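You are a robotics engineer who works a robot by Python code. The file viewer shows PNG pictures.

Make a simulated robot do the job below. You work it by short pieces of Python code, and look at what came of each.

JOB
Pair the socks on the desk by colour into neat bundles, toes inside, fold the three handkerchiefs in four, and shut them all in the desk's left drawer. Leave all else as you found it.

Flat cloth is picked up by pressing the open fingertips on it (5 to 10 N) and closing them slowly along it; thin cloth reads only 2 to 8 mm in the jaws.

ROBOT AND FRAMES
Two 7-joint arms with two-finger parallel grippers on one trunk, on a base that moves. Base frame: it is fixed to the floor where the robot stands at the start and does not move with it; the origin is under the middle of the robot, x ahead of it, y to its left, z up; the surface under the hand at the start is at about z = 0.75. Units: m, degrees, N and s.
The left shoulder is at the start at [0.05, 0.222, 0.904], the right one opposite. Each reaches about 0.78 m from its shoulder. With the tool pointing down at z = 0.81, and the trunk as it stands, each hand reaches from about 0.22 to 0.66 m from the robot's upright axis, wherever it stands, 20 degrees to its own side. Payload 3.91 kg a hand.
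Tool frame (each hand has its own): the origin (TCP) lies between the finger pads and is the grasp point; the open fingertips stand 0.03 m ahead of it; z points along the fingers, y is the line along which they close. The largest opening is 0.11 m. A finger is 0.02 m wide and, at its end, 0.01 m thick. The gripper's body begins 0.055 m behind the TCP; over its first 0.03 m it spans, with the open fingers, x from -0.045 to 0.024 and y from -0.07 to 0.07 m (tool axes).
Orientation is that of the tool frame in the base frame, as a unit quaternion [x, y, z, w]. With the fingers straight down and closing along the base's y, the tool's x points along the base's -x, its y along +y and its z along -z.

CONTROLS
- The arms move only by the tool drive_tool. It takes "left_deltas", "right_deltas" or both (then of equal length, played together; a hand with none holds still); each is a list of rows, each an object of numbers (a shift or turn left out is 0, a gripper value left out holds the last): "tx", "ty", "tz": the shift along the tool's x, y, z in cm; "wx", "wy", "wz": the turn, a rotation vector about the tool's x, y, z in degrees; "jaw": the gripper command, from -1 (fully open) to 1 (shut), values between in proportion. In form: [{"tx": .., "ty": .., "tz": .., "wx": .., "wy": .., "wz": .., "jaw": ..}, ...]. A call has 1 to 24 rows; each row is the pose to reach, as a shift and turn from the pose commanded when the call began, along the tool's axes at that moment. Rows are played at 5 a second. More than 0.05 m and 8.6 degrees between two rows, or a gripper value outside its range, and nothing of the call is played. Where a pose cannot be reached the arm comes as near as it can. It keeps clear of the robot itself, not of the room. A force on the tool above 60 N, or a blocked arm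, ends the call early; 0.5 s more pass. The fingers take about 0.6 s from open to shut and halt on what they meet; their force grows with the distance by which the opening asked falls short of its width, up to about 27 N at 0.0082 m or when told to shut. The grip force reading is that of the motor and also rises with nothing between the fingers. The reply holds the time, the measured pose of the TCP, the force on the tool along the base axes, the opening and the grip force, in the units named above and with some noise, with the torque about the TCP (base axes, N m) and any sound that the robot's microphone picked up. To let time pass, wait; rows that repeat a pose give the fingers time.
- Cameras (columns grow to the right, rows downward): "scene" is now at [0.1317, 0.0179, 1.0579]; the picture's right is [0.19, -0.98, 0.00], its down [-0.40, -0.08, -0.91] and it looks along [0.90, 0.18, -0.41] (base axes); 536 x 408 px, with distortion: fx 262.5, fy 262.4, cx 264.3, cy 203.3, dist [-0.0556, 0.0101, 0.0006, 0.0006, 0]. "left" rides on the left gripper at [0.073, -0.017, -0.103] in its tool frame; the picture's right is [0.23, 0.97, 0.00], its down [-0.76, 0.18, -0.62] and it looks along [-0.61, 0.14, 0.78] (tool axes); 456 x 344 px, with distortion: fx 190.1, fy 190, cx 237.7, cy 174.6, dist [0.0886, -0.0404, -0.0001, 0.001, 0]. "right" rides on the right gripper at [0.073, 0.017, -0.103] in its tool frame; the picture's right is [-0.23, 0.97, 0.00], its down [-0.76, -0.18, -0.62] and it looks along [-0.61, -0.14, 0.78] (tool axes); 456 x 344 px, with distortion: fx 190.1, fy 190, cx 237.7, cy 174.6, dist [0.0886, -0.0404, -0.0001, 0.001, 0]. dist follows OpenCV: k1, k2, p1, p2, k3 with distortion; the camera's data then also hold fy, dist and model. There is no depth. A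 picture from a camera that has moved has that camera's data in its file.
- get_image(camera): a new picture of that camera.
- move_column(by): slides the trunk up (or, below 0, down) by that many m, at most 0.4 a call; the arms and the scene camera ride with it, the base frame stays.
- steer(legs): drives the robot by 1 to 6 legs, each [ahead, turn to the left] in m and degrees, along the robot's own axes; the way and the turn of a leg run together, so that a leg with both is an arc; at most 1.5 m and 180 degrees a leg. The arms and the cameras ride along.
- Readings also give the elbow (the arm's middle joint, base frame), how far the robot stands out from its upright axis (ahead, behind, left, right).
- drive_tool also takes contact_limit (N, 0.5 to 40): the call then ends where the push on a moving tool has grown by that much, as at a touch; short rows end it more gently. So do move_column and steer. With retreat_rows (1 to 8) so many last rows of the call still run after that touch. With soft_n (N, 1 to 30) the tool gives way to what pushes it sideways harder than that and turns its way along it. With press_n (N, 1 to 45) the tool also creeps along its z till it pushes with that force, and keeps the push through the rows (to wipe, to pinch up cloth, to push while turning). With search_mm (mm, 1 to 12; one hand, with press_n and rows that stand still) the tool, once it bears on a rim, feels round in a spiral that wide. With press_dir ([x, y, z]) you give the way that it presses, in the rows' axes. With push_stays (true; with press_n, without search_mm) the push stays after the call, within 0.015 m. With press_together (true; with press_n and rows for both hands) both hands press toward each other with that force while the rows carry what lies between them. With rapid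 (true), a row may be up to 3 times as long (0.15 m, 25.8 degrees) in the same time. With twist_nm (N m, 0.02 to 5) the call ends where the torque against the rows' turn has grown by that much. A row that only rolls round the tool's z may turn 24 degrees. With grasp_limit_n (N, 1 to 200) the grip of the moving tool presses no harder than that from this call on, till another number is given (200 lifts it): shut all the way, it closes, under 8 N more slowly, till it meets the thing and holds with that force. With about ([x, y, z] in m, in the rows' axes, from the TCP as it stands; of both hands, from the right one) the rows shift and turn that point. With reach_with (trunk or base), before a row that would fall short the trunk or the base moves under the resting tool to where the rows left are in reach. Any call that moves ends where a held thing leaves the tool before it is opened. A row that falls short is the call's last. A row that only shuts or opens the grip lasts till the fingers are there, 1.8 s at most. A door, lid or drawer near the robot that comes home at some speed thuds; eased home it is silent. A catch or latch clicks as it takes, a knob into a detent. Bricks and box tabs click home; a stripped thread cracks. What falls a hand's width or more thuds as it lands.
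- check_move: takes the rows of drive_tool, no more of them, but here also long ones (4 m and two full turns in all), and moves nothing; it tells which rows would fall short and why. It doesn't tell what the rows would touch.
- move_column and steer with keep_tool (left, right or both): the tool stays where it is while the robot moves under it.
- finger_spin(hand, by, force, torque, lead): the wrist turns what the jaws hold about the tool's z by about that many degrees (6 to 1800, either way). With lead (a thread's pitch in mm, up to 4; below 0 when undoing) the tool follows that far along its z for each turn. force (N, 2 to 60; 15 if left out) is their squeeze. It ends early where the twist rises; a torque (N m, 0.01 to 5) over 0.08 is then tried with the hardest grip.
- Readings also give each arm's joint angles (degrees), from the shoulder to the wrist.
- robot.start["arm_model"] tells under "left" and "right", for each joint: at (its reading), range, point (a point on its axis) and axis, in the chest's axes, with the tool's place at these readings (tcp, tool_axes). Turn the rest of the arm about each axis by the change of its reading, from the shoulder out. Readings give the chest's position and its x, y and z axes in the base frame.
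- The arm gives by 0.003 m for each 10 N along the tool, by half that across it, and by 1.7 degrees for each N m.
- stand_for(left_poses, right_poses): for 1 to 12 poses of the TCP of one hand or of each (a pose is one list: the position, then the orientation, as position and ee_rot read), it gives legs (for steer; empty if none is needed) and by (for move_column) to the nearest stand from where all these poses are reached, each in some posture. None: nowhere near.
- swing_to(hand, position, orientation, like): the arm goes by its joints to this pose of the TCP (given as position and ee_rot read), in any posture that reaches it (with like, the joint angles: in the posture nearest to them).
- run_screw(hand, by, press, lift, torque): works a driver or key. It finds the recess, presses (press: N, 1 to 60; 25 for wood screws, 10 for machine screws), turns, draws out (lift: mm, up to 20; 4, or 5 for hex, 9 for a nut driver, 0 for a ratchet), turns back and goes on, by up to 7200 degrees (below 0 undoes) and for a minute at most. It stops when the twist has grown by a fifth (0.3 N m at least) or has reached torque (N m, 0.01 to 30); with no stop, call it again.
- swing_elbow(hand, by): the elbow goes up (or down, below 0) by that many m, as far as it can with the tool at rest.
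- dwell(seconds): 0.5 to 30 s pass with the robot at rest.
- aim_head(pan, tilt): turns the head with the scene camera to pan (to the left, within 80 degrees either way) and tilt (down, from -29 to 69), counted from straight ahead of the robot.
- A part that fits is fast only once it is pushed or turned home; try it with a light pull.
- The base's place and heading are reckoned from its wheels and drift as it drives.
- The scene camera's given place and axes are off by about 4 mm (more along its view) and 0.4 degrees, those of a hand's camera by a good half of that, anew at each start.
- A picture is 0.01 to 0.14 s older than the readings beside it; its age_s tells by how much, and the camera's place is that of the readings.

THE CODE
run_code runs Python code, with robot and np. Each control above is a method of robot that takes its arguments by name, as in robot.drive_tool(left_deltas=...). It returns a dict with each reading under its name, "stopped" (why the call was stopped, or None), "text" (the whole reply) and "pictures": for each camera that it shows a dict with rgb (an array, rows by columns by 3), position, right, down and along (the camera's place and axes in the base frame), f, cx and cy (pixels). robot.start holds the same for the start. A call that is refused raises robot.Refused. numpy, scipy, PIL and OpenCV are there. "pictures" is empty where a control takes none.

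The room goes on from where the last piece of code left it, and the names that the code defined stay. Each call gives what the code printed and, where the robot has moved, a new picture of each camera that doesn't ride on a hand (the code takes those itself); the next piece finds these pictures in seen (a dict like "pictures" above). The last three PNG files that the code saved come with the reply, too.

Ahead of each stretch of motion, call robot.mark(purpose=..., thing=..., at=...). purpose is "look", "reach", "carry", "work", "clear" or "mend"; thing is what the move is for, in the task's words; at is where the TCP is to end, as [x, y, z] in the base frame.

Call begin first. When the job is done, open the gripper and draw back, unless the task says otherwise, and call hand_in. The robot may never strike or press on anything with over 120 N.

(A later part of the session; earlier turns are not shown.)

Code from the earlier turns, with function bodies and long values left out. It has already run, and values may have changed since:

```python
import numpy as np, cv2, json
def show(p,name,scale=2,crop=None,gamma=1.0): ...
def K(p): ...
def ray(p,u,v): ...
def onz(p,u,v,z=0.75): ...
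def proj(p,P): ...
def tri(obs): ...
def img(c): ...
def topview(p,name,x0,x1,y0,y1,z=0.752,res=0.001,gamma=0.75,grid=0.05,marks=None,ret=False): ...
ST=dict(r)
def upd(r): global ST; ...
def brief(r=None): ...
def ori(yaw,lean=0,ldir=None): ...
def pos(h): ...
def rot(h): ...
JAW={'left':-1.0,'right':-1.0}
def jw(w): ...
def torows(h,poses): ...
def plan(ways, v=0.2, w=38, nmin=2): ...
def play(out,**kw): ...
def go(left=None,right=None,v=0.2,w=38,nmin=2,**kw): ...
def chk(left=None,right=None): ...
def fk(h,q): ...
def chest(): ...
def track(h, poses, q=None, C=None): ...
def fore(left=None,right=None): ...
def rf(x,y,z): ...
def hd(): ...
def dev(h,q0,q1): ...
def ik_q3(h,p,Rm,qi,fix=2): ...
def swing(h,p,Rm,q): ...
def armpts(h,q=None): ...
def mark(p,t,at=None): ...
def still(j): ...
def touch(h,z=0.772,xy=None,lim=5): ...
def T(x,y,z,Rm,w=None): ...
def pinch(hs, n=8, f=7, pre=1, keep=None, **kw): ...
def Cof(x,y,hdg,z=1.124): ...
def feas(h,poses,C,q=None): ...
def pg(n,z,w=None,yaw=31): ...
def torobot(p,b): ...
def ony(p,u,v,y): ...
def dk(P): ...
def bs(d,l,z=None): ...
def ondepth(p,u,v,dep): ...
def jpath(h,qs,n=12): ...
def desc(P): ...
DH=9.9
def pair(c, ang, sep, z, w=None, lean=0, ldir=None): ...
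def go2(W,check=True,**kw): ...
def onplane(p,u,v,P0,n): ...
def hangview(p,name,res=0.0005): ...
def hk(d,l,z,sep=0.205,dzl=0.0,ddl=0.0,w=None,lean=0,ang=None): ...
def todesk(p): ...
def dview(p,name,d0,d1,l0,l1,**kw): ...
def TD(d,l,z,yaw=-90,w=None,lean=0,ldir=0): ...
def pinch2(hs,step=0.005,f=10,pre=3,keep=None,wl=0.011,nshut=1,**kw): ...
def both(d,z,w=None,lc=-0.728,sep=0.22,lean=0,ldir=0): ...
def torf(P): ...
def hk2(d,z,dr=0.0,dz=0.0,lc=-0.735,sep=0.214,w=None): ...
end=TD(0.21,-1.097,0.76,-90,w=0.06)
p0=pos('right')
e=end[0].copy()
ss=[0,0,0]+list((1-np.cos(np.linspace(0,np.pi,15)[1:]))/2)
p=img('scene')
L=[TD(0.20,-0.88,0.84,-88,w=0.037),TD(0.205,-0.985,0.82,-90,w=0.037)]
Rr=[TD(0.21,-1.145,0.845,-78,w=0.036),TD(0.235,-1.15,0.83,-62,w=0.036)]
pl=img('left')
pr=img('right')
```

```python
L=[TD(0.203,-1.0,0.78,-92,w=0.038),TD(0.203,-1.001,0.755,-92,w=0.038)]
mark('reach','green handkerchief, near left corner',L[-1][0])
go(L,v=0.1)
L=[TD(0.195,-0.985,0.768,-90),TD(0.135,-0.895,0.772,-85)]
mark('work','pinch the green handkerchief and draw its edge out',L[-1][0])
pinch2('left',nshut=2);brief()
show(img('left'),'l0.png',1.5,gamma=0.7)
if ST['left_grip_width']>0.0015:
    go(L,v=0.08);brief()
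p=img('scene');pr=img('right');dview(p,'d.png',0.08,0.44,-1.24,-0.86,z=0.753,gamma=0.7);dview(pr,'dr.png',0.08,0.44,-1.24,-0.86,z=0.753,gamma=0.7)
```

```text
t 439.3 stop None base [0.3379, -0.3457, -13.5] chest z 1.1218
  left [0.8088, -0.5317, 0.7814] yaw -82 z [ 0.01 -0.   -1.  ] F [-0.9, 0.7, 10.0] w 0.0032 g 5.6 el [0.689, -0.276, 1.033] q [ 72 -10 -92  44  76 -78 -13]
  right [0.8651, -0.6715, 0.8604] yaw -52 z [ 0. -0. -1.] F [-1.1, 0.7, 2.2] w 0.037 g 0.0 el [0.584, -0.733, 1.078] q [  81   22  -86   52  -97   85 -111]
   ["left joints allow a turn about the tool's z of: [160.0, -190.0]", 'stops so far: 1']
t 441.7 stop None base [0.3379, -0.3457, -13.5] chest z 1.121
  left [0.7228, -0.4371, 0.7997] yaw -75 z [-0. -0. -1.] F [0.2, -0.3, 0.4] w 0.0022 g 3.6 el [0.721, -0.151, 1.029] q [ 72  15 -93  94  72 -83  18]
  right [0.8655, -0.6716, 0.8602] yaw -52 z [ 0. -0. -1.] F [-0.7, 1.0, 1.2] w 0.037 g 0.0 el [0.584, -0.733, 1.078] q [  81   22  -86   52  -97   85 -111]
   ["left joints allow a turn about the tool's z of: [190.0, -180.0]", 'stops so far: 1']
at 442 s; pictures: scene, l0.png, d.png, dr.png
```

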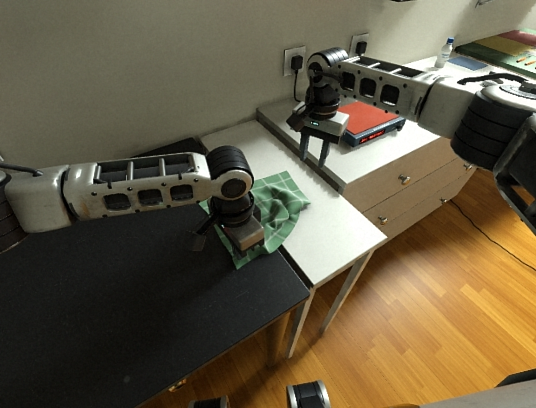

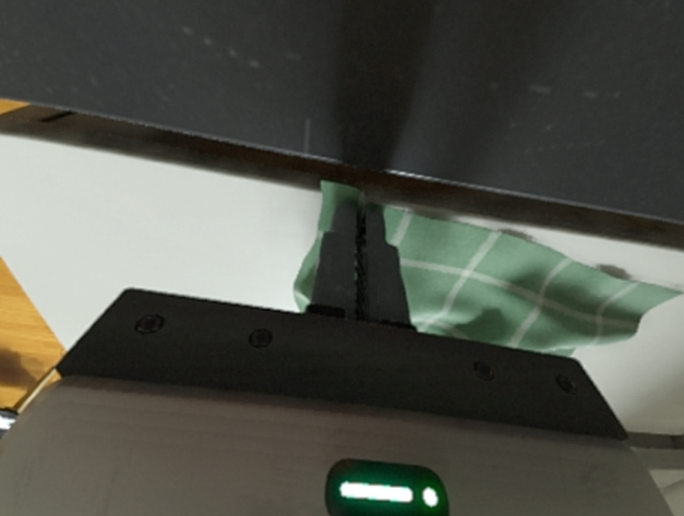

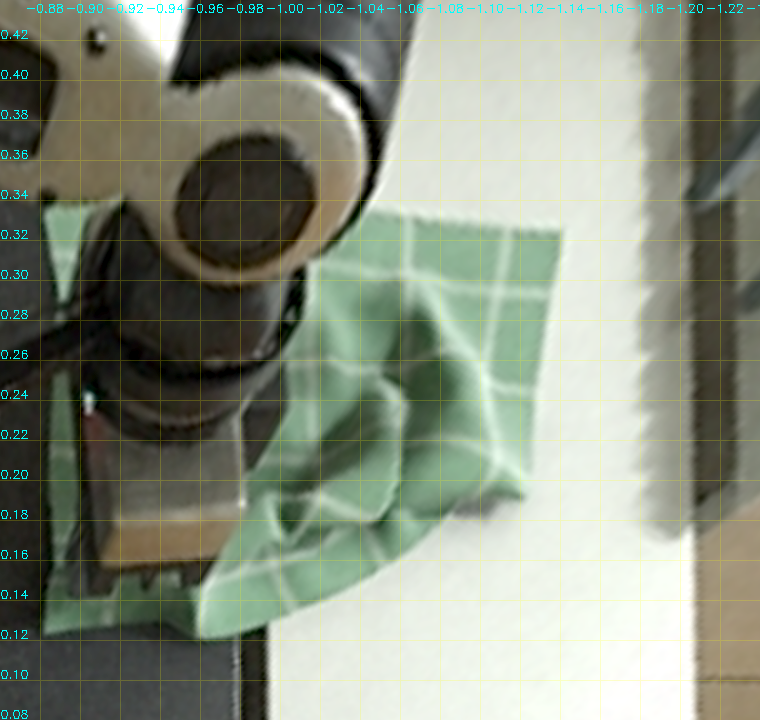

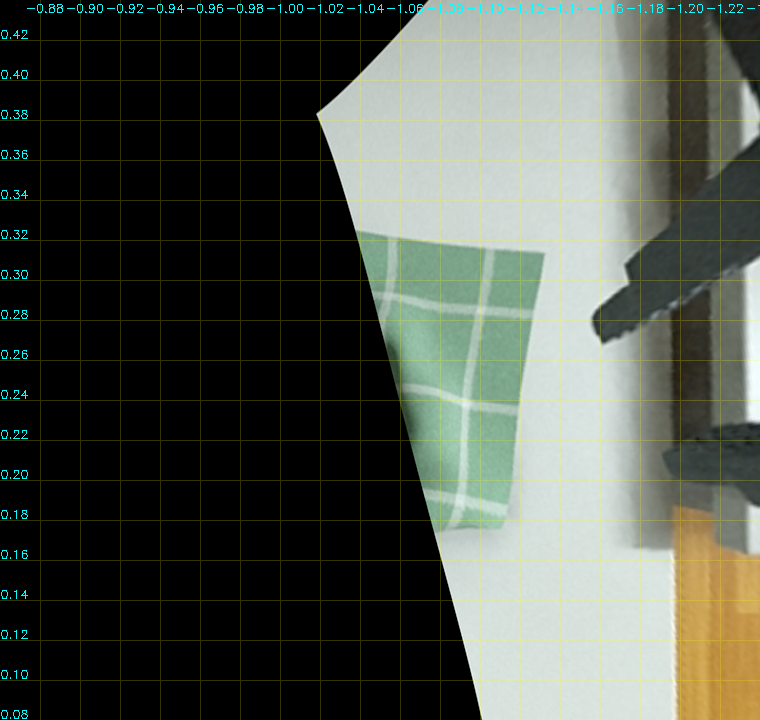

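```python
mark('work','draw the green handkerchief nearer',TD(0.09,-0.875,0.76,-85)[0])
go([TD(0.09,-0.872,0.76,-85)],v=0.08)
mark('reach','green handkerchief, two far corners',TD(0.25,-0.85,0.82)[0])
go([TD(0.09,-0.872,0.762,-85,w=0.028)],nmin=3)
L=[TD(0.092,-0.87,0.80,-85,w=0.034),TD(0.25,-0.845,0.825,-90,w=0.037)];Rr=[TD(0.236,-1.145,0.83,-68,w=0.037),TD(0.24,-1.11,0.825,-92,w=0.037)]
go(L,Rr,v=0.17);brief()
p=img('scene');pl=img('left');pr=img('right')
for q,n in ((p,'d.png'),(pl,'dl.png'),(pr,'dr.png')): dview(q,n,0.04,0.36,-1.16,-0.8,z=0.752,gamma=0.7)
```

```text
t 446.1 stop None base [0.3379, -0.3458, -13.5] chest z 1.1215
  left [0.8281, -0.3693, 0.8561] yaw -80 z [ 0.01  0.   -1.  ] F [-2.1, -1.0, -0.5] w 0.0364 g 0.0 el [0.727, -0.099, 1.066] q [ 78  25 -88  86  79 -87  -6]
  right [0.8639, -0.6315, 0.855] yaw -82 z [-0.  0. -1.] F [-0.5, 1.3, 1.4] w 0.037 g 0.1 el [0.591, -0.72, 1.073] q [ 80  20 -86  55 -98  85 -76]
   ["left joints allow a turn about the tool's z of: [160.0, -180.0]", "right joints allow a turn about the tool's z of: [250.0, -90.0]", 'stops so far: 1']
at 446 s; pictures: scene, d.png, dl.png, dr.png
```

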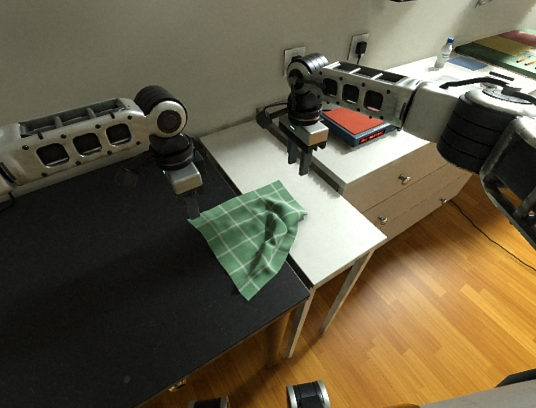

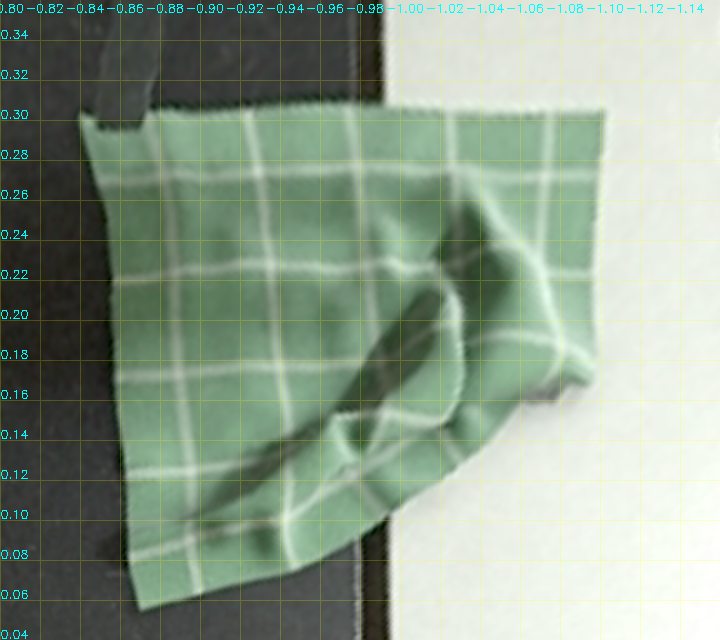

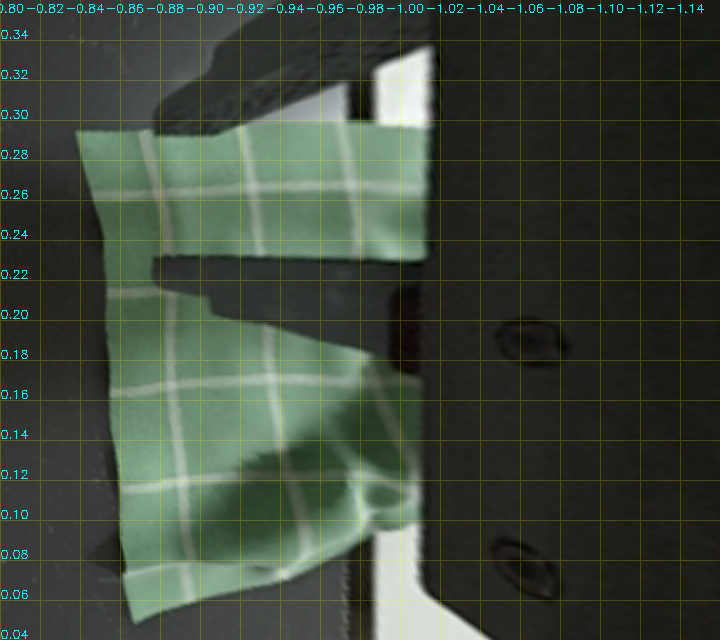

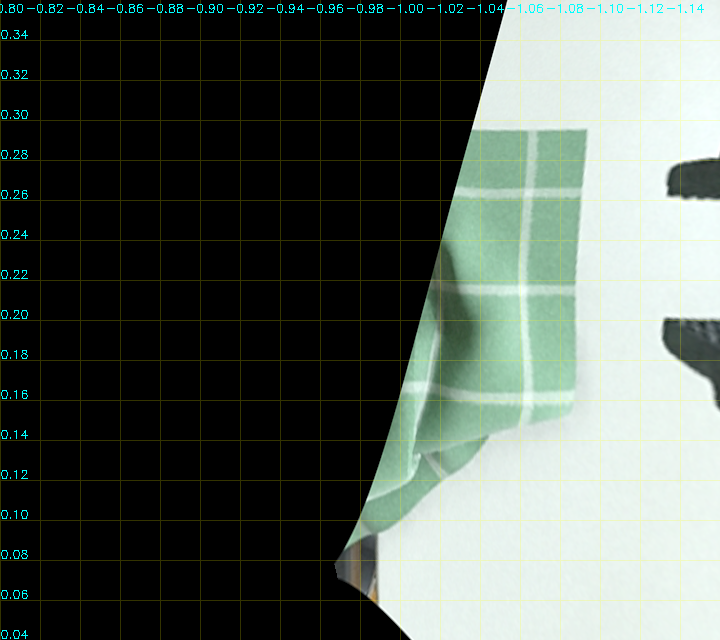

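```python
W=[(TD(0.264,-0.855,0.78,-87,w=0.037),TD(0.264,-1.082,0.78,-92,w=0.037)),(TD(0.264,-0.857,0.755,-87,w=0.037),TD(0.264,-1.079,0.755,-92,w=0.037))]
mark('reach','green handkerchief, two far corners',W[-1][0][0])
go2(W,v=0.1)
mark('work','pinch up the green handkerchief',W[-1][0][0])
pinch2(['left','right'],nshut=2);brief()
show(img('left'),'l0.png',1.5,gamma=0.7)
if min(ST['left_grip_width'],ST['right_grip_width'])>0.0015:
    W=[pair(bs(0.245,-0.965),DH,0.222,0.83),pair((0.79,-0.475),-2,0.222,0.93),pair(rf(0.42,0,0),hd(),0.222,1.01)]
    mark('carry','green handkerchief, shaken out by two corners',W[-1][0][0])
    go2(W,v=0.14);brief()
p=img('scene');show(p,'s.png',2,gamma=0.8);hangview(p,'h.png')
```

```text
check: every row is in reach
t 459.7 stop None base [0.3379, -0.3457, -13.5] chest z 1.1211
  left [0.8435, -0.3793, 0.7814] yaw -77 z [ 0.01 -0.01 -1.  ] F [0.6, -1.1, 9.8] w 0.0022 g 6.0 el [0.721, -0.124, 1.032] q [ 72  20 -91  74  75 -78  -9]
  right [0.8823, -0.597, 0.7803] yaw -82 z [ 0.  0. -1.] F [-2.2, 0.9, 9.8] w 0.0022 g 6.2 el [0.609, -0.658, 1.038] q [  74    7  -88   36 -100   77  -82]
   ["left joints allow a turn about the tool's z of: [160.0, -230.0]", "right joints allow a turn about the tool's z of: [250.0, -90.0]", 'stops so far: 1']
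check: every row is in reach
t 462.8 stop None base [0.3379, -0.3458, -13.5] chest z 1.1218
  left [0.7739, -0.3367, 1.0351] yaw -104 z [-0.01  0.01 -1.  ] F [-0.4, -0.4, -1.1] w 0.0022 g 6.1 el [0.721, -0.062, 1.16] q [  98   33  -80  101  100 -103  -21]
  right [0.7199, -0.5512, 1.0344] yaw -104 z [-0. -0. -1.] F [0.9, -0.6, 1.1] w 0.0022 g 6.3 el [0.552, -0.776, 1.161] q [ 98  33 -80 102 -80 102 -19]
   ["left joints allow a turn about the tool's z of: [150.0, -220.0]", "right joints allow a turn about the tool's z of: [190.0, -150.0]", 'stops so far: 1']
at 463 s; pictures: scene, l0.png, s.png, h.png
```

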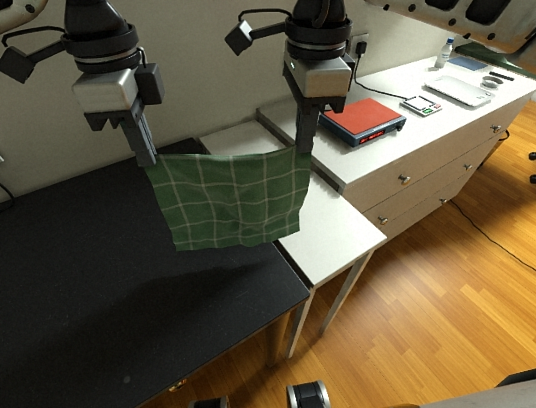

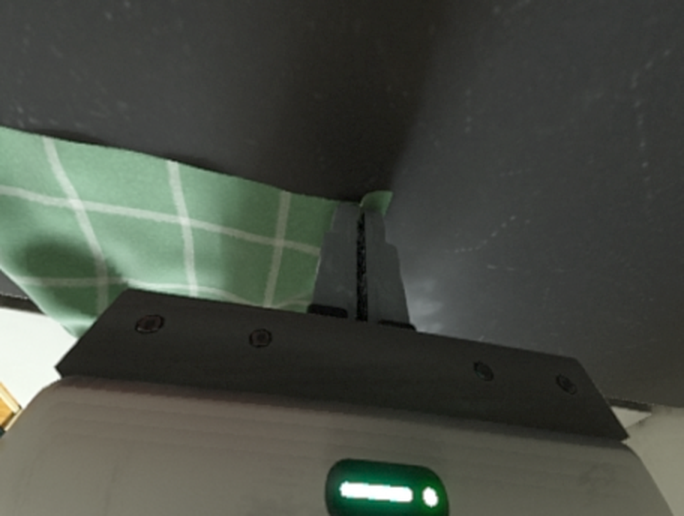

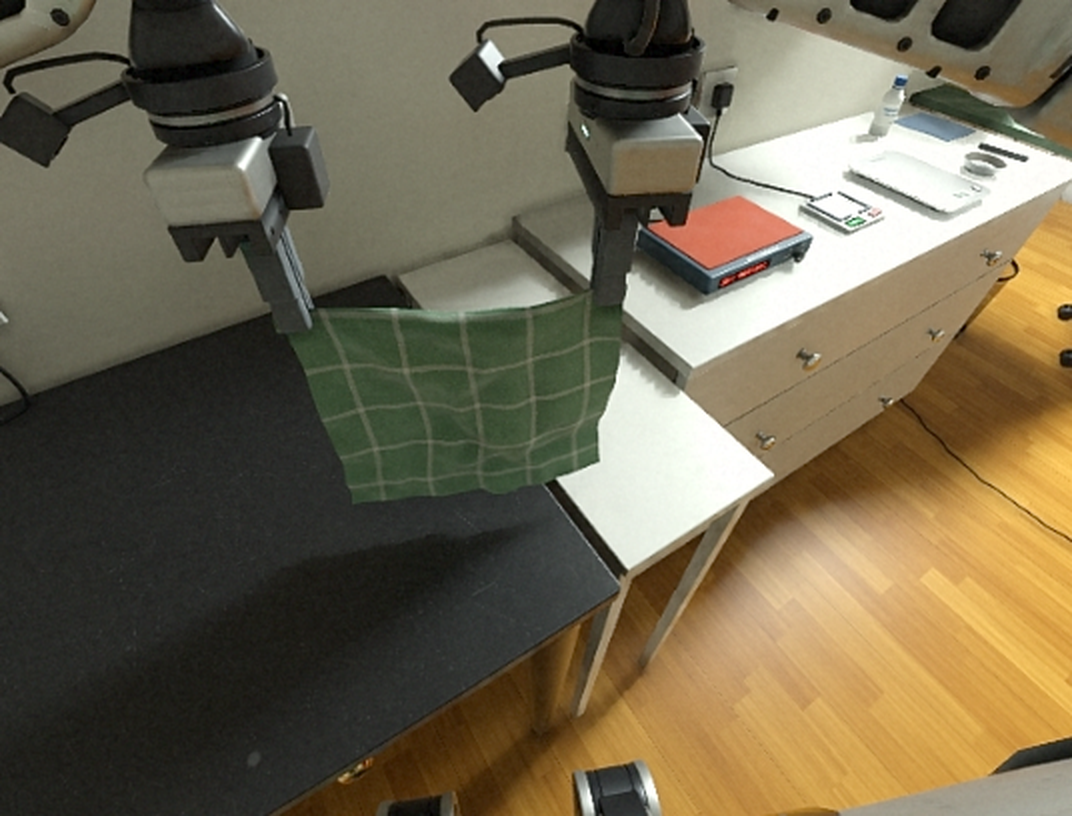

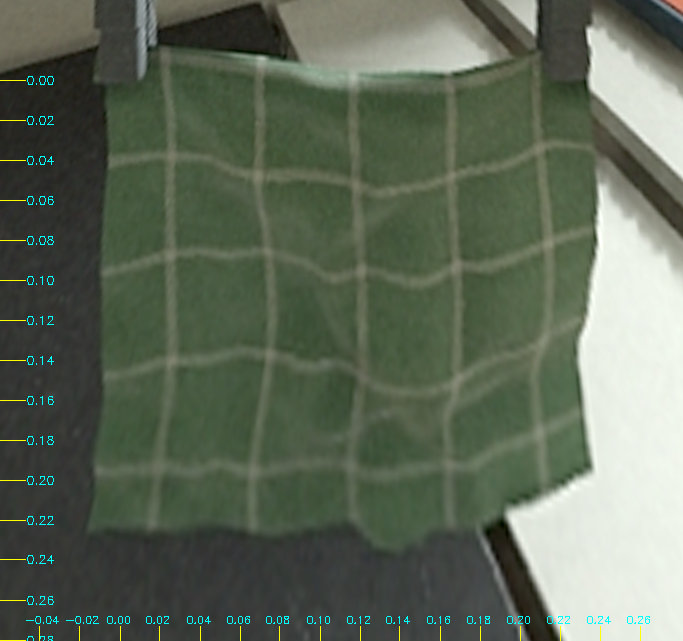

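```python
kw=dict(lc=-0.735,sep=0.222)
mark('carry','green handkerchief, laid flat on the desk',both(0.10,0.76,**kw)[0][0])
upd(robot.steer(legs=[[0,23.5]]));upd(robot.aim_head(pan=0,tilt=55));print(dk(ST['robot x, y, heading'][:2]),hd())
W=[both(0.30,1.005,**kw),both(0.352,0.985,**kw),both(0.34,0.963,**kw),both(0.30,0.943,**kw),both(0.255,0.903,**kw),both(0.195,0.848,**kw),both(0.14,0.795,**kw),both(0.095,0.761,**kw)]
go2(W,v=0.13);brief()
p=img('scene');dview(p,'d0.png',0.02,0.4,-0.92,-0.55,gamma=0.6)
mark('clear','green handkerchief corners',TD(0.16,-0.605,0.82)[0])
go2([both(0.093,0.761,w=0.03,**kw)],check=False,nmin=3)
W=[(TD(0.088,-0.618,0.795,w=0.034),TD(0.088,-0.852,0.795,w=0.034)),(TD(0.16,-0.605,0.82,w=0.037),TD(0.16,-0.872,0.82,w=0.037))]
go2(W,v=0.13);brief()
p=img('scene');pl=img('left');pr=img('right');dview(p,'d.png',0.02,0.4,-0.92,-0.55,gamma=0.6)
dview(pl,'dl.png',0.02,0.4,-0.92,-0.55,gamma=0.6);dview(pr,'dr.png',0.02,0.4,-0.92,-0.55,gamma=0.6)
```

```text
[-0.2325 -0.7377] 9.7
check: every row is in reach
t 470.3 stop None base [0.3342, -0.3462, 9.7] chest z 1.1209
  left [0.6366, -0.1777, 0.7913] yaw -80 z [ 0.  0. -1.] F [0.9, -0.4, 1.4] w 0.0022 g 6.3 el [0.543, 0.089, 1.037] q [ 70  39 -98 121  66 -81  -6]
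  right [0.676, -0.3957, 0.7914] yaw -80 z [ 0.  0. -1.] F [0.3, -1.0, 2.0] w 0.0022 g 6.4 el [0.685, -0.678, 1.04] q [  72   37 -100  119 -113   80   -4]
   ["left joints allow a turn about the tool's z of: [170.0, -200.0]", "right joints allow a turn about the tool's z of: [200.0, -170.0]", 'stops so far: 1']
check: every row is in reach
t 472.8 stop None base [0.3341, -0.3462, 9.7] chest z 1.1222
  left [0.6984, -0.1485, 0.8499] yaw -80 z [-0.01 -0.   -1.  ] F [-2.4, -0.1, 0.9] w 0.0352 g 0.1 el [0.548, 0.095, 1.073] q [ 78  41 -92 112  79 -84 -18]
  right [0.7441, -0.4112, 0.8502] yaw -81 z [-0.01  0.   -1.  ] F [-2.6, 2.0, 0.5] w 0.0374 g 0.0 el [0.687, -0.692, 1.074] q [  79   40  -93  112 -101   84  -17]
   ["left joints allow a turn about the tool's z of: [150.0, -190.0]", "right joints allow a turn about the tool's z of: [190.0, -150.0]", 'stops so far: 1']
at 473 s; pictures: scene, d.png, dl.png, dr.png
```

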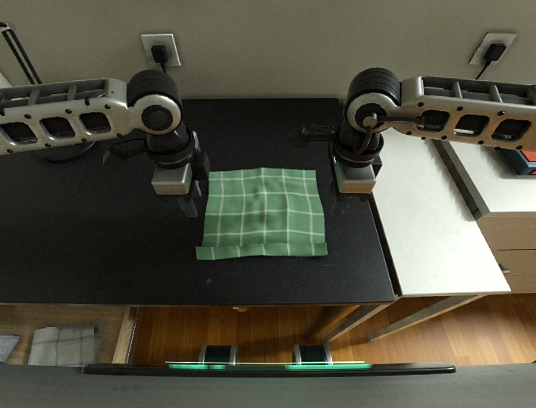

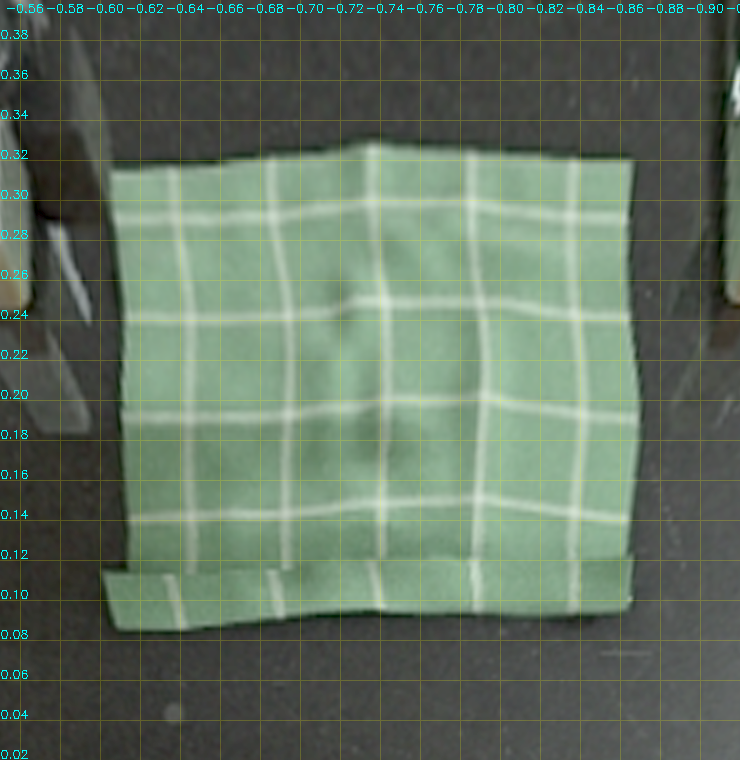

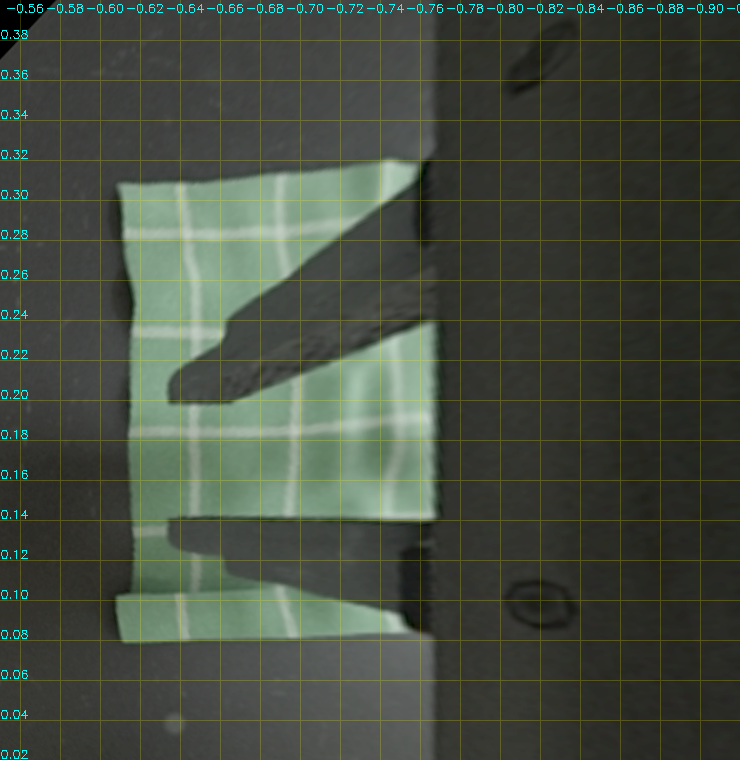

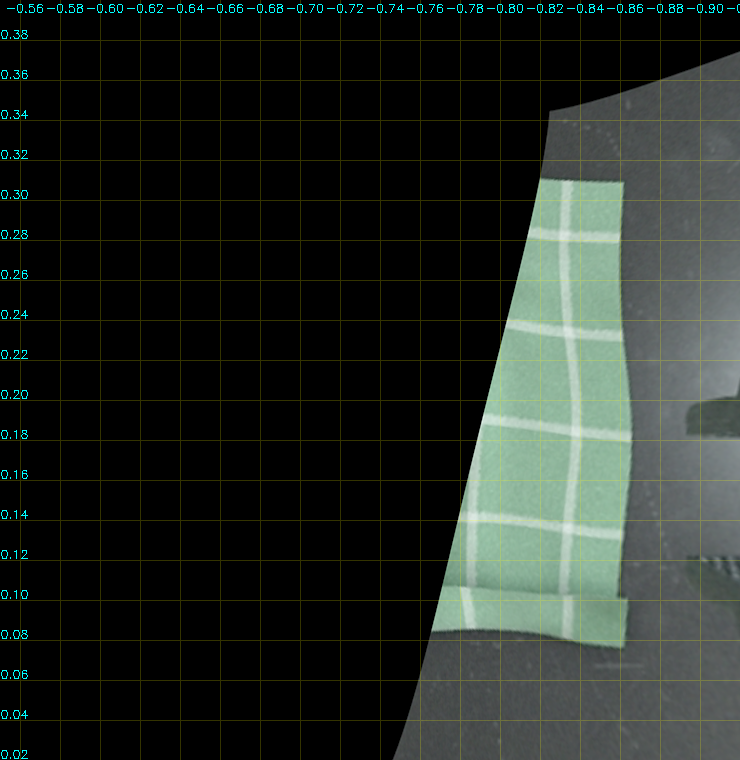

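```python
W=[(TD(0.184,-0.624,0.78,-90,w=0.037),TD(0.183,-0.854,0.78,-93,w=0.037)),(TD(0.184,-0.626,0.755,-90,w=0.037),TD(0.183,-0.852,0.755,-93,w=0.037))]
mark('reach','green handkerchief, both ends of its middle line',W[-1][0][0])
go2(W,v=0.1)
kw=dict(lc=-0.737,sep=0.224)
W=[both(0.195,0.82,**kw),both(0.25,0.895,**kw)]
mark('work','fold the green handkerchief in half',W[-1][0][0])
pinch2(['left','right'],nshut=2);brief()
show(img('left'),'l.png',1.5,gamma=0.7)
if min(ST['left_grip_width'],ST['right_grip_width'])>0.0015:
    go2(W,v=0.12);brief()
p=img('scene');hangview(p,'h.png');show(img('right'),'r.png',1.5,gamma=0.7)
```

```text
check: every row is in reach
t 481.3 stop None base [0.3342, -0.3462, 9.7] chest z 1.1222
  left [0.7252, -0.1648, 0.7813] yaw -80 z [ 0.01  0.   -1.  ] F [-0.3, 0.6, 10.4] w 0.0022 g 3.9 el [0.565, 0.066, 1.037] q [ 71  33 -95 100  71 -78 -21]
  right [0.7629, -0.3865, 0.7803] yaw -83 z [ 0. -0. -1.] F [-3.1, 1.4, 9.8] w 0.0025 g 3.0 el [0.693, -0.658, 1.039] q [  72   33  -96   99 -108   77  -18]
   ["left joints allow a turn about the tool's z of: [150.0, -200.0]", "right joints allow a turn about the tool's z of: [220.0, -150.0]", 'stops so far: 1']
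check: every row is in reach
t 483.5 stop None base [0.3342, -0.3462, 9.7] chest z 1.1213
  left [0.7907, -0.1522, 0.9214] yaw -80 z [-0.  0. -1.] F [-1.0, 0.3, 0.9] w 0.0022 g 4.4 el [0.59, 0.054, 1.104] q [ 86  30 -86  90  87 -92 -30]
  right [0.8285, -0.3738, 0.9205] yaw -80 z [-0. -0. -1.] F [-1.1, 0.3, -0.9] w 0.0024 g 2.7 el [0.711, -0.637, 1.104] q [ 86  29 -86  89 -93  92 -30]
   ["left joints allow a turn about the tool's z of: [140.0, -200.0]", "right joints allow a turn about the tool's z of: [200.0, -140.0]", 'stops so far: 1']
at 484 s; pictures: scene, l.png, h.png, r.png
```

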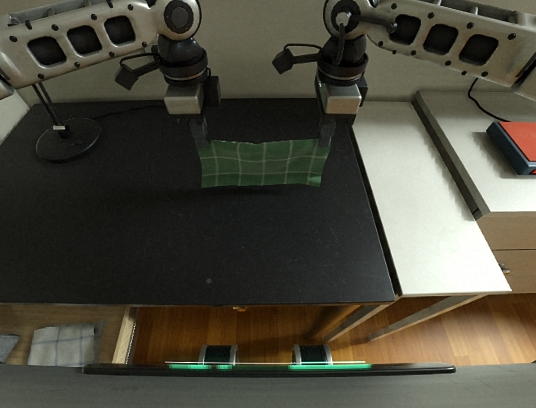

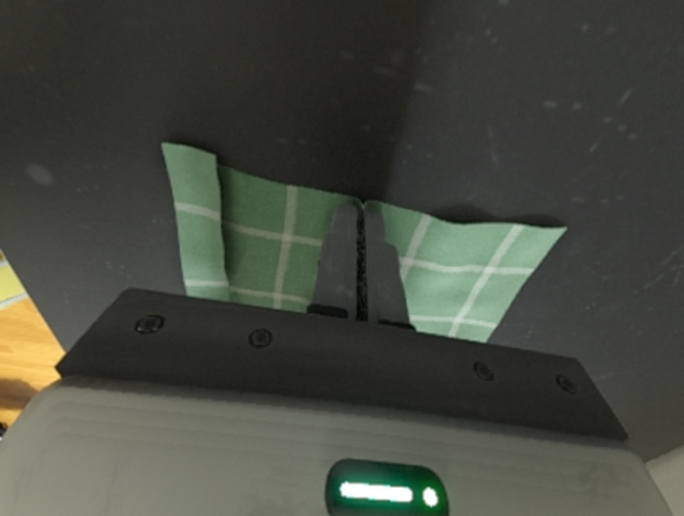

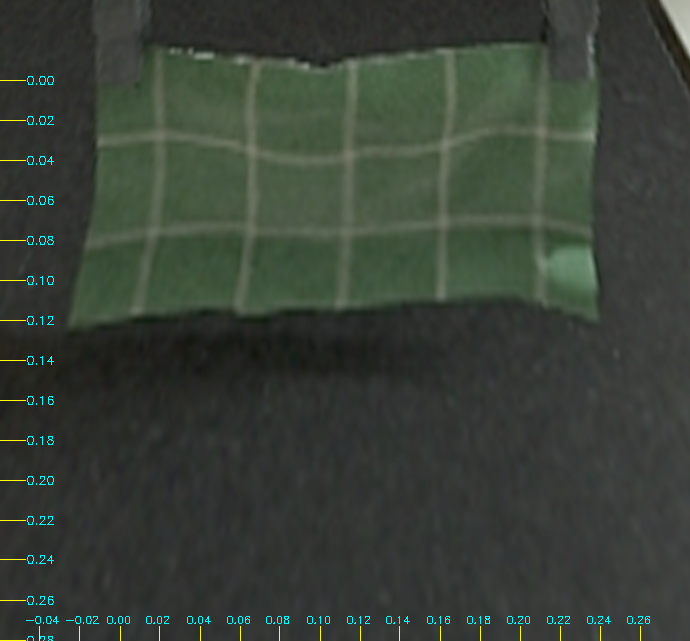

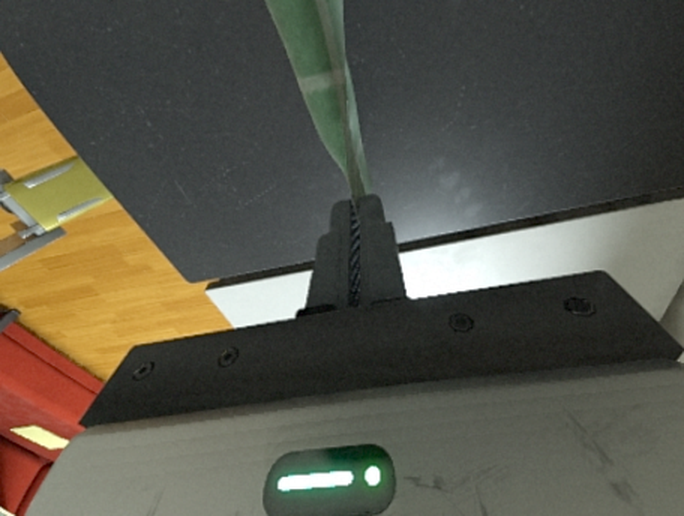

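```python
W=[both(0.15,0.892,**kw),both(0.115,0.884,**kw),both(0.125,0.868,**kw),both(0.152,0.85,**kw),both(0.184,0.82,**kw),both(0.217,0.786,**kw),both(0.249,0.758,**kw)]
mark('work','fold the green handkerchief in half',W[-1][0][0])
go2(W,v=0.11)
mark('clear','green handkerchief',TD(0.2,-0.6,0.845)[0])
go2([both(0.251,0.758,w=0.026,**kw)],check=False,nmin=3)
W=[both(0.285,0.758,w=0.026,**kw),(TD(0.288,-0.622,0.79,-88,w=0.03),TD(0.288,-0.852,0.79,-90,w=0.03)),(TD(0.2,-0.60,0.845,-55,w=0.04),TD(0.17,-0.95,0.86,-90,w=0.036))]
go2(W,v=0.15);brief()
p=img('scene');pl=img('left');dview(p,'d.png',0.06,0.32,-0.92,-0.55,gamma=0.6);dview(pl,'dl.png',0.06,0.32,-0.92,-0.55,gamma=0.6)
```

```text
check: every row is in reach
check: every row is in reach
t 490.9 stop None base [0.3342, -0.3462, 9.7] chest z 1.1214
  left [0.736, -0.1355, 0.875] yaw -45 z [ 0.01  0.   -1.  ] F [-0.9, -0.3, 0.7] w 0.0406 g 0.1 el [0.555, 0.09, 1.075] q [ 79  39 -87 104  80 -88  11]
  right [0.7653, -0.4854, 0.8897] yaw -80 z [ 0.01  0.   -1.  ] F [1.9, 1.5, 0.7] w 0.0339 g 0.1 el [0.651, -0.751, 1.0929] q [ 81  54 -88 114 -97  88 -29]
   ["left joints allow a turn about the tool's z of: [180.0, -160.0]", "right joints allow a turn about the tool's z of: [200.0, -140.0]", 'stops so far: 1']
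at 491 s; pictures: scene, d.png, dl.png
```

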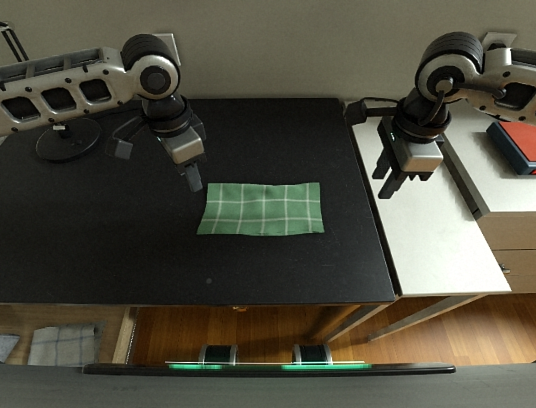

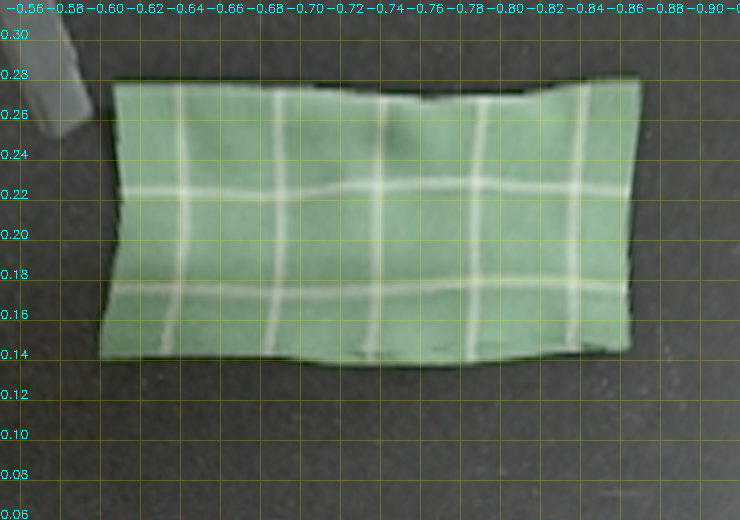

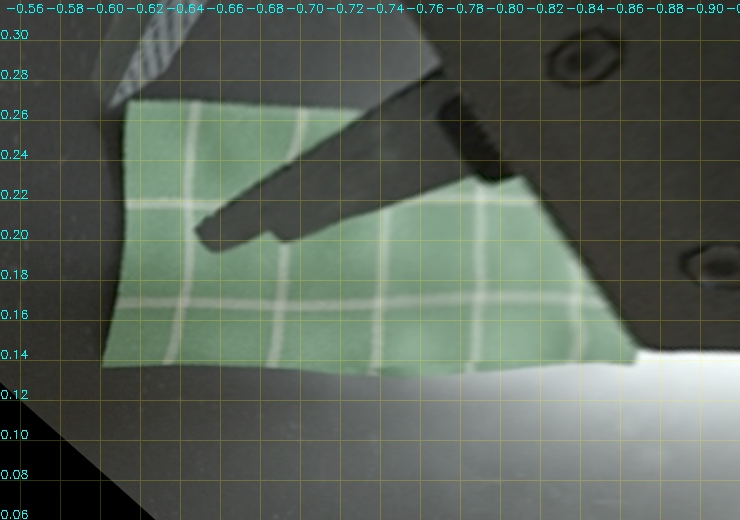

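```python
tgt=TD(0.2,-0.739,0.756,-1,w=0.04)
mark('reach','green handkerchief, middle of the folded strip',tgt[0])
go([TD(0.2,-0.715,0.812,-9,w=0.04),TD(0.2,-0.739,0.775,-1,w=0.04),tgt])
mark('work','fold the green handkerchief in four',TD(0.19,-0.739,0.89,0)[0])
pinch2('left',nshut=2);brief()
show(img('left'),'l0.png',1.5,gamma=0.7)
if ST['left_grip_width']>0.0015:
    go([TD(0.198,-0.739,0.85,-1),TD(0.19,-0.739,0.895,0)],v=0.1);brief()
show(img('left'),'l.png',1.5,gamma=0.7); show(img('scene'),'s.png',4,crop=(170,80,370,260),gamma=0.6)
```

```text
t 500.5 stop None base [0.3342, -0.3462, 9.7] chest z 1.1222
  left [0.7601, -0.2738, 0.7816] yaw 9 z [ 0.   -0.01 -1.  ] F [-1.0, 0.0, 9.9] w 0.003 g 2.9 el [0.612, -0.029, 1.015] q [ 69  13 -91  83  70 -82  71]
  right [0.7652, -0.4853, 0.8901] yaw -80 z [ 0.01  0.   -1.  ] F [1.6, 1.1, 0.8] w 0.0339 g 0.1 el [0.651, -0.75, 1.094] q [ 81  54 -88 114 -97  88 -29]
   ["left joints allow a turn about the tool's z of: [240.0, -140.0]", 'stops so far: 1']
t 502.7 stop None base [0.3342, -0.3462, 9.7] chest z 1.1217
  left [0.7506, -0.2752, 0.9211] yaw 10 z [-0.01 -0.   -1.  ] F [-1.7, -0.5, -0.5] w 0.0018 g 26.6 el [0.625, -0.018, 1.079] q [ 81  14 -81  93  82 -97  78]
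  right [0.7657, -0.4853, 0.8896] yaw -80 z [ 0.01  0.   -1.  ] F [0.8, 1.5, 0.7] w 0.0339 g 0.0 el [0.651, -0.75, 1.093] q [ 81  54 -88 114 -97  88 -29]
   ["left joints allow a turn about the tool's z of: [250.0, -100.0]", 'stops so far: 1']
at 503 s; pictures: scene, l0.png, l.png, s.png
```

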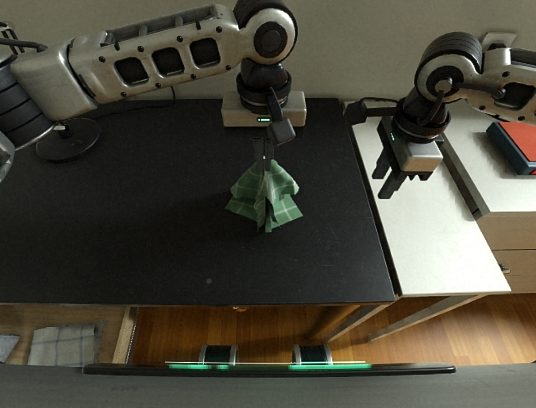

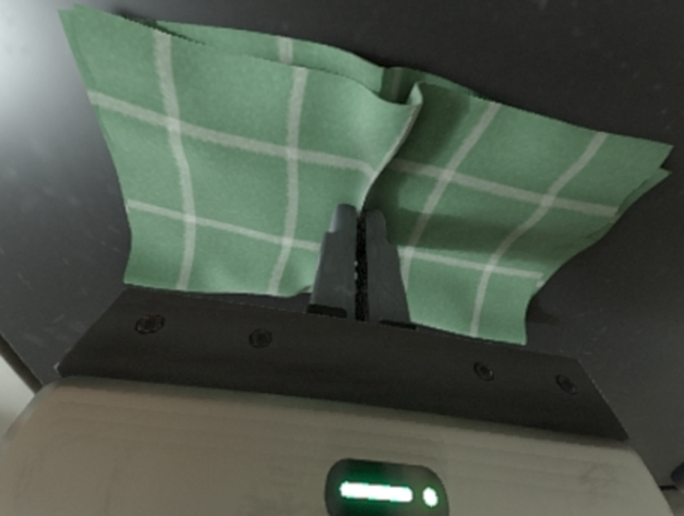

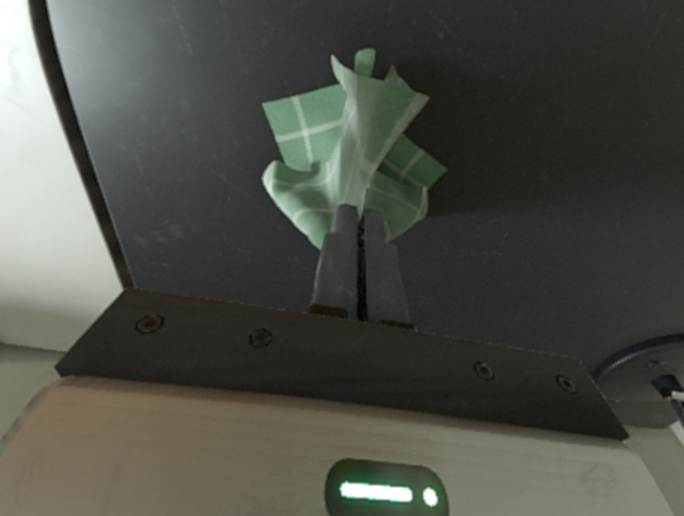

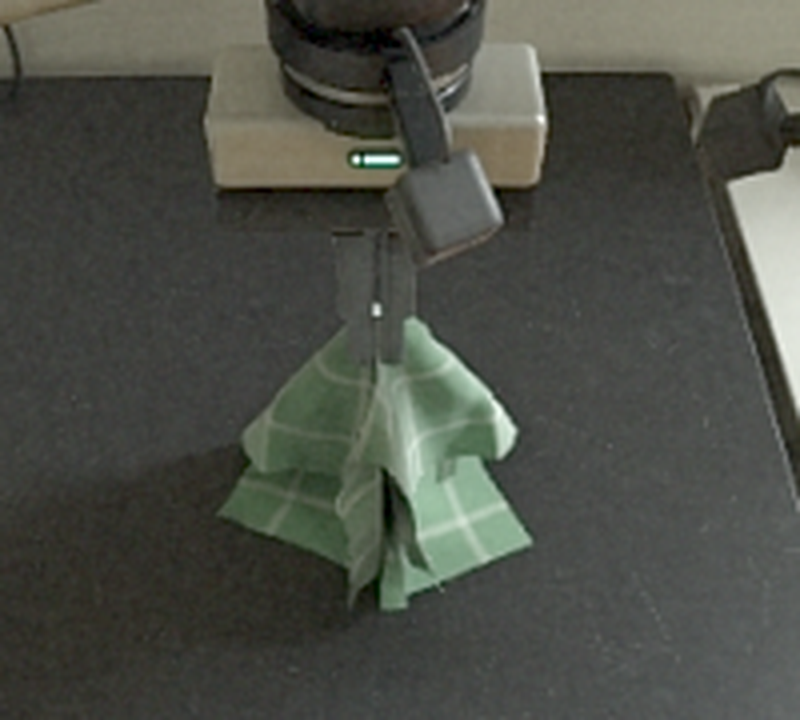

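```python
W=[TD(0.24,-0.739,0.885,0),TD(0.30,-0.739,0.83,0),TD(0.335,-0.739,0.775,0)]
c=chk(W)
mark('mend','green handkerchief, opened out again',W[-1][0])
go(W,v=0.1);brief()
p=img('scene');pl=img('left');dview(p,'d.png',0.08,0.42,-0.92,-0.55,gamma=0.6);dview(pl,'dl.png',0.08,0.42,-0.92,-0.55,gamma=0.6)
```

```text
check: every row is in reach
t 506.1 stop None base [0.3342, -0.3462, 9.7] chest z 1.1217
  left [0.8938, -0.2488, 0.8048] yaw 10 z [ 0.01  0.   -1.  ] F [-2.0, -0.7, 1.7] w 0.0018 g 26.4 el [0.637, -0.126, 1.044] q [ 74  -7 -84  32  74 -81  40]
  right [0.7657, -0.4852, 0.8895] yaw -80 z [ 0.01  0.   -1.  ] F [0.7, 1.5, 0.7] w 0.0339 g 0.1 el [0.651, -0.75, 1.093] q [ 81  54 -88 114 -97  88 -29]
   ["left joints allow a turn about the tool's z of: [210.0, -130.0]", 'stops so far: 1']
at 506 s; pictures: scene, d.png, dl.png
```

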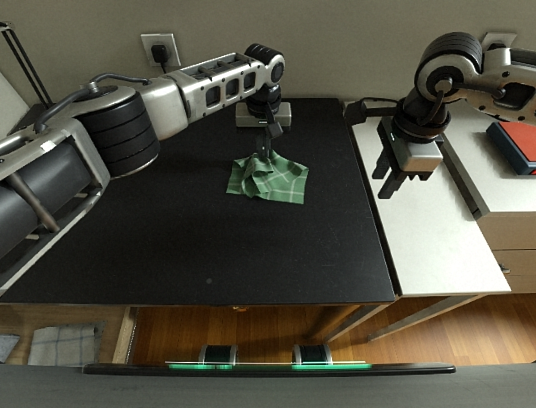

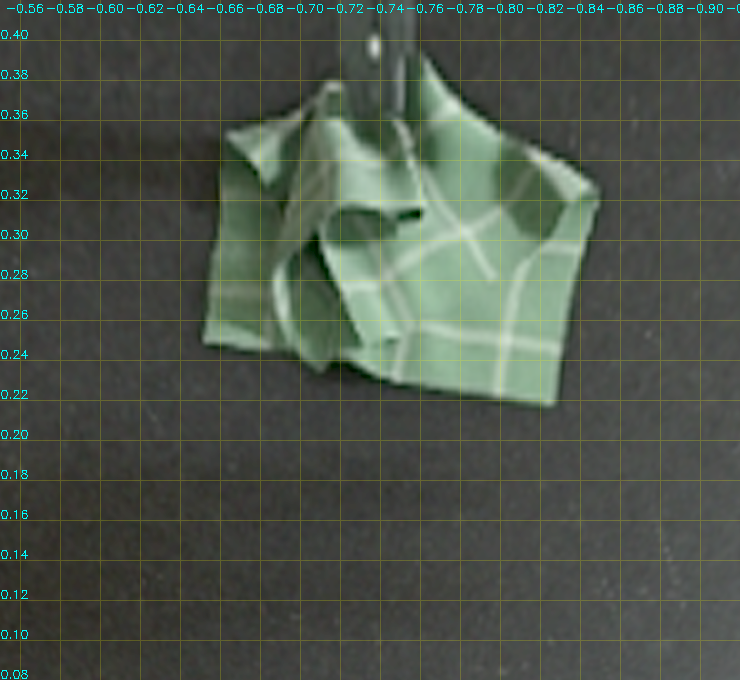

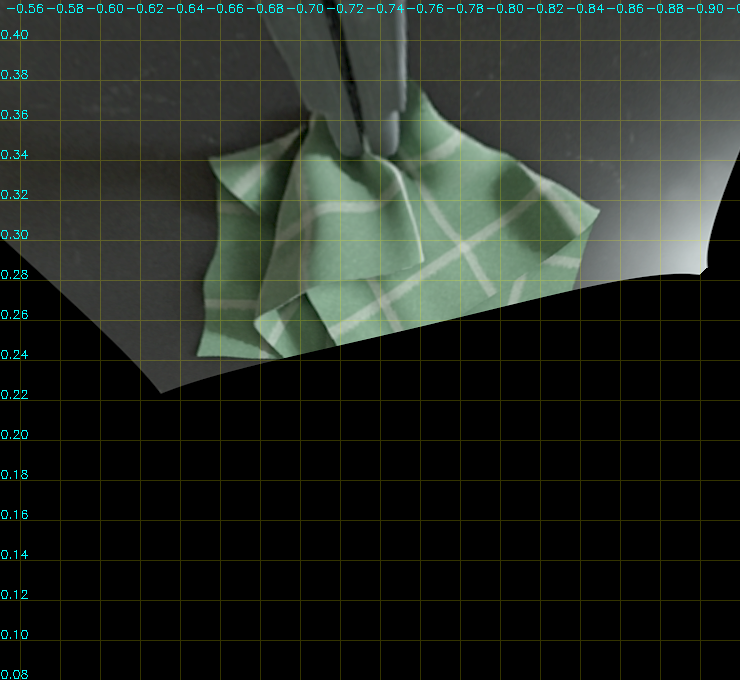

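```python
mark('mend','green handkerchief, two near corners',TD(0.27,-0.635,0.82)[0])
go([TD(0.335,-0.739,0.775,0,w=0.025)],nmin=3)
L=[TD(0.33,-0.735,0.82,-8,w=0.03),TD(0.29,-0.66,0.835,-55,w=0.037),TD(0.27,-0.635,0.82,-93,w=0.037)]
Rr=[TD(0.175,-0.945,0.86,-90,w=0.037),TD(0.22,-0.89,0.845,-94,w=0.037),TD(0.24,-0.845,0.82,-97,w=0.037)]
c=chk(L,Rr)
go(L,Rr,v=0.17);brief()
p=img('scene');pl=img('left');pr=img('right')
for q,n in ((p,'d.png'),(pl,'dl.png'),(pr,'dr.png')): dview(q,n,0.16,0.42,-0.9,-0.6,z=0.752,gamma=0.6,res=0.0004)
```

```text
check: every row is in reach
t 510.1 stop None base [0.3342, -0.3462, 9.7] chest z 1.1218
  left [0.811, -0.1584, 0.8497] yaw -83 z [ 0. -0. -1.] F [0.6, -1.2, 1.9] w 0.0367 g 0.1 el [0.597, 0.034, 1.065] q [ 78  26 -88  81  80 -86 -37]
  right [0.8184, -0.3711, 0.8504] yaw -87 z [ 0.  0. -1.] F [-2.1, -1.0, -0.4] w 0.0369 g 0.2 el [0.708, -0.637, 1.072] q [ 79  29 -90  90 -99  84 -22]
   ["left joints allow a turn about the tool's z of: [130.0, -210.0]", "right joints allow a turn about the tool's z of: [210.0, -150.0]", 'stops so far: 1']
at 510 s; pictures: scene, d.png, dl.png, dr.png
```

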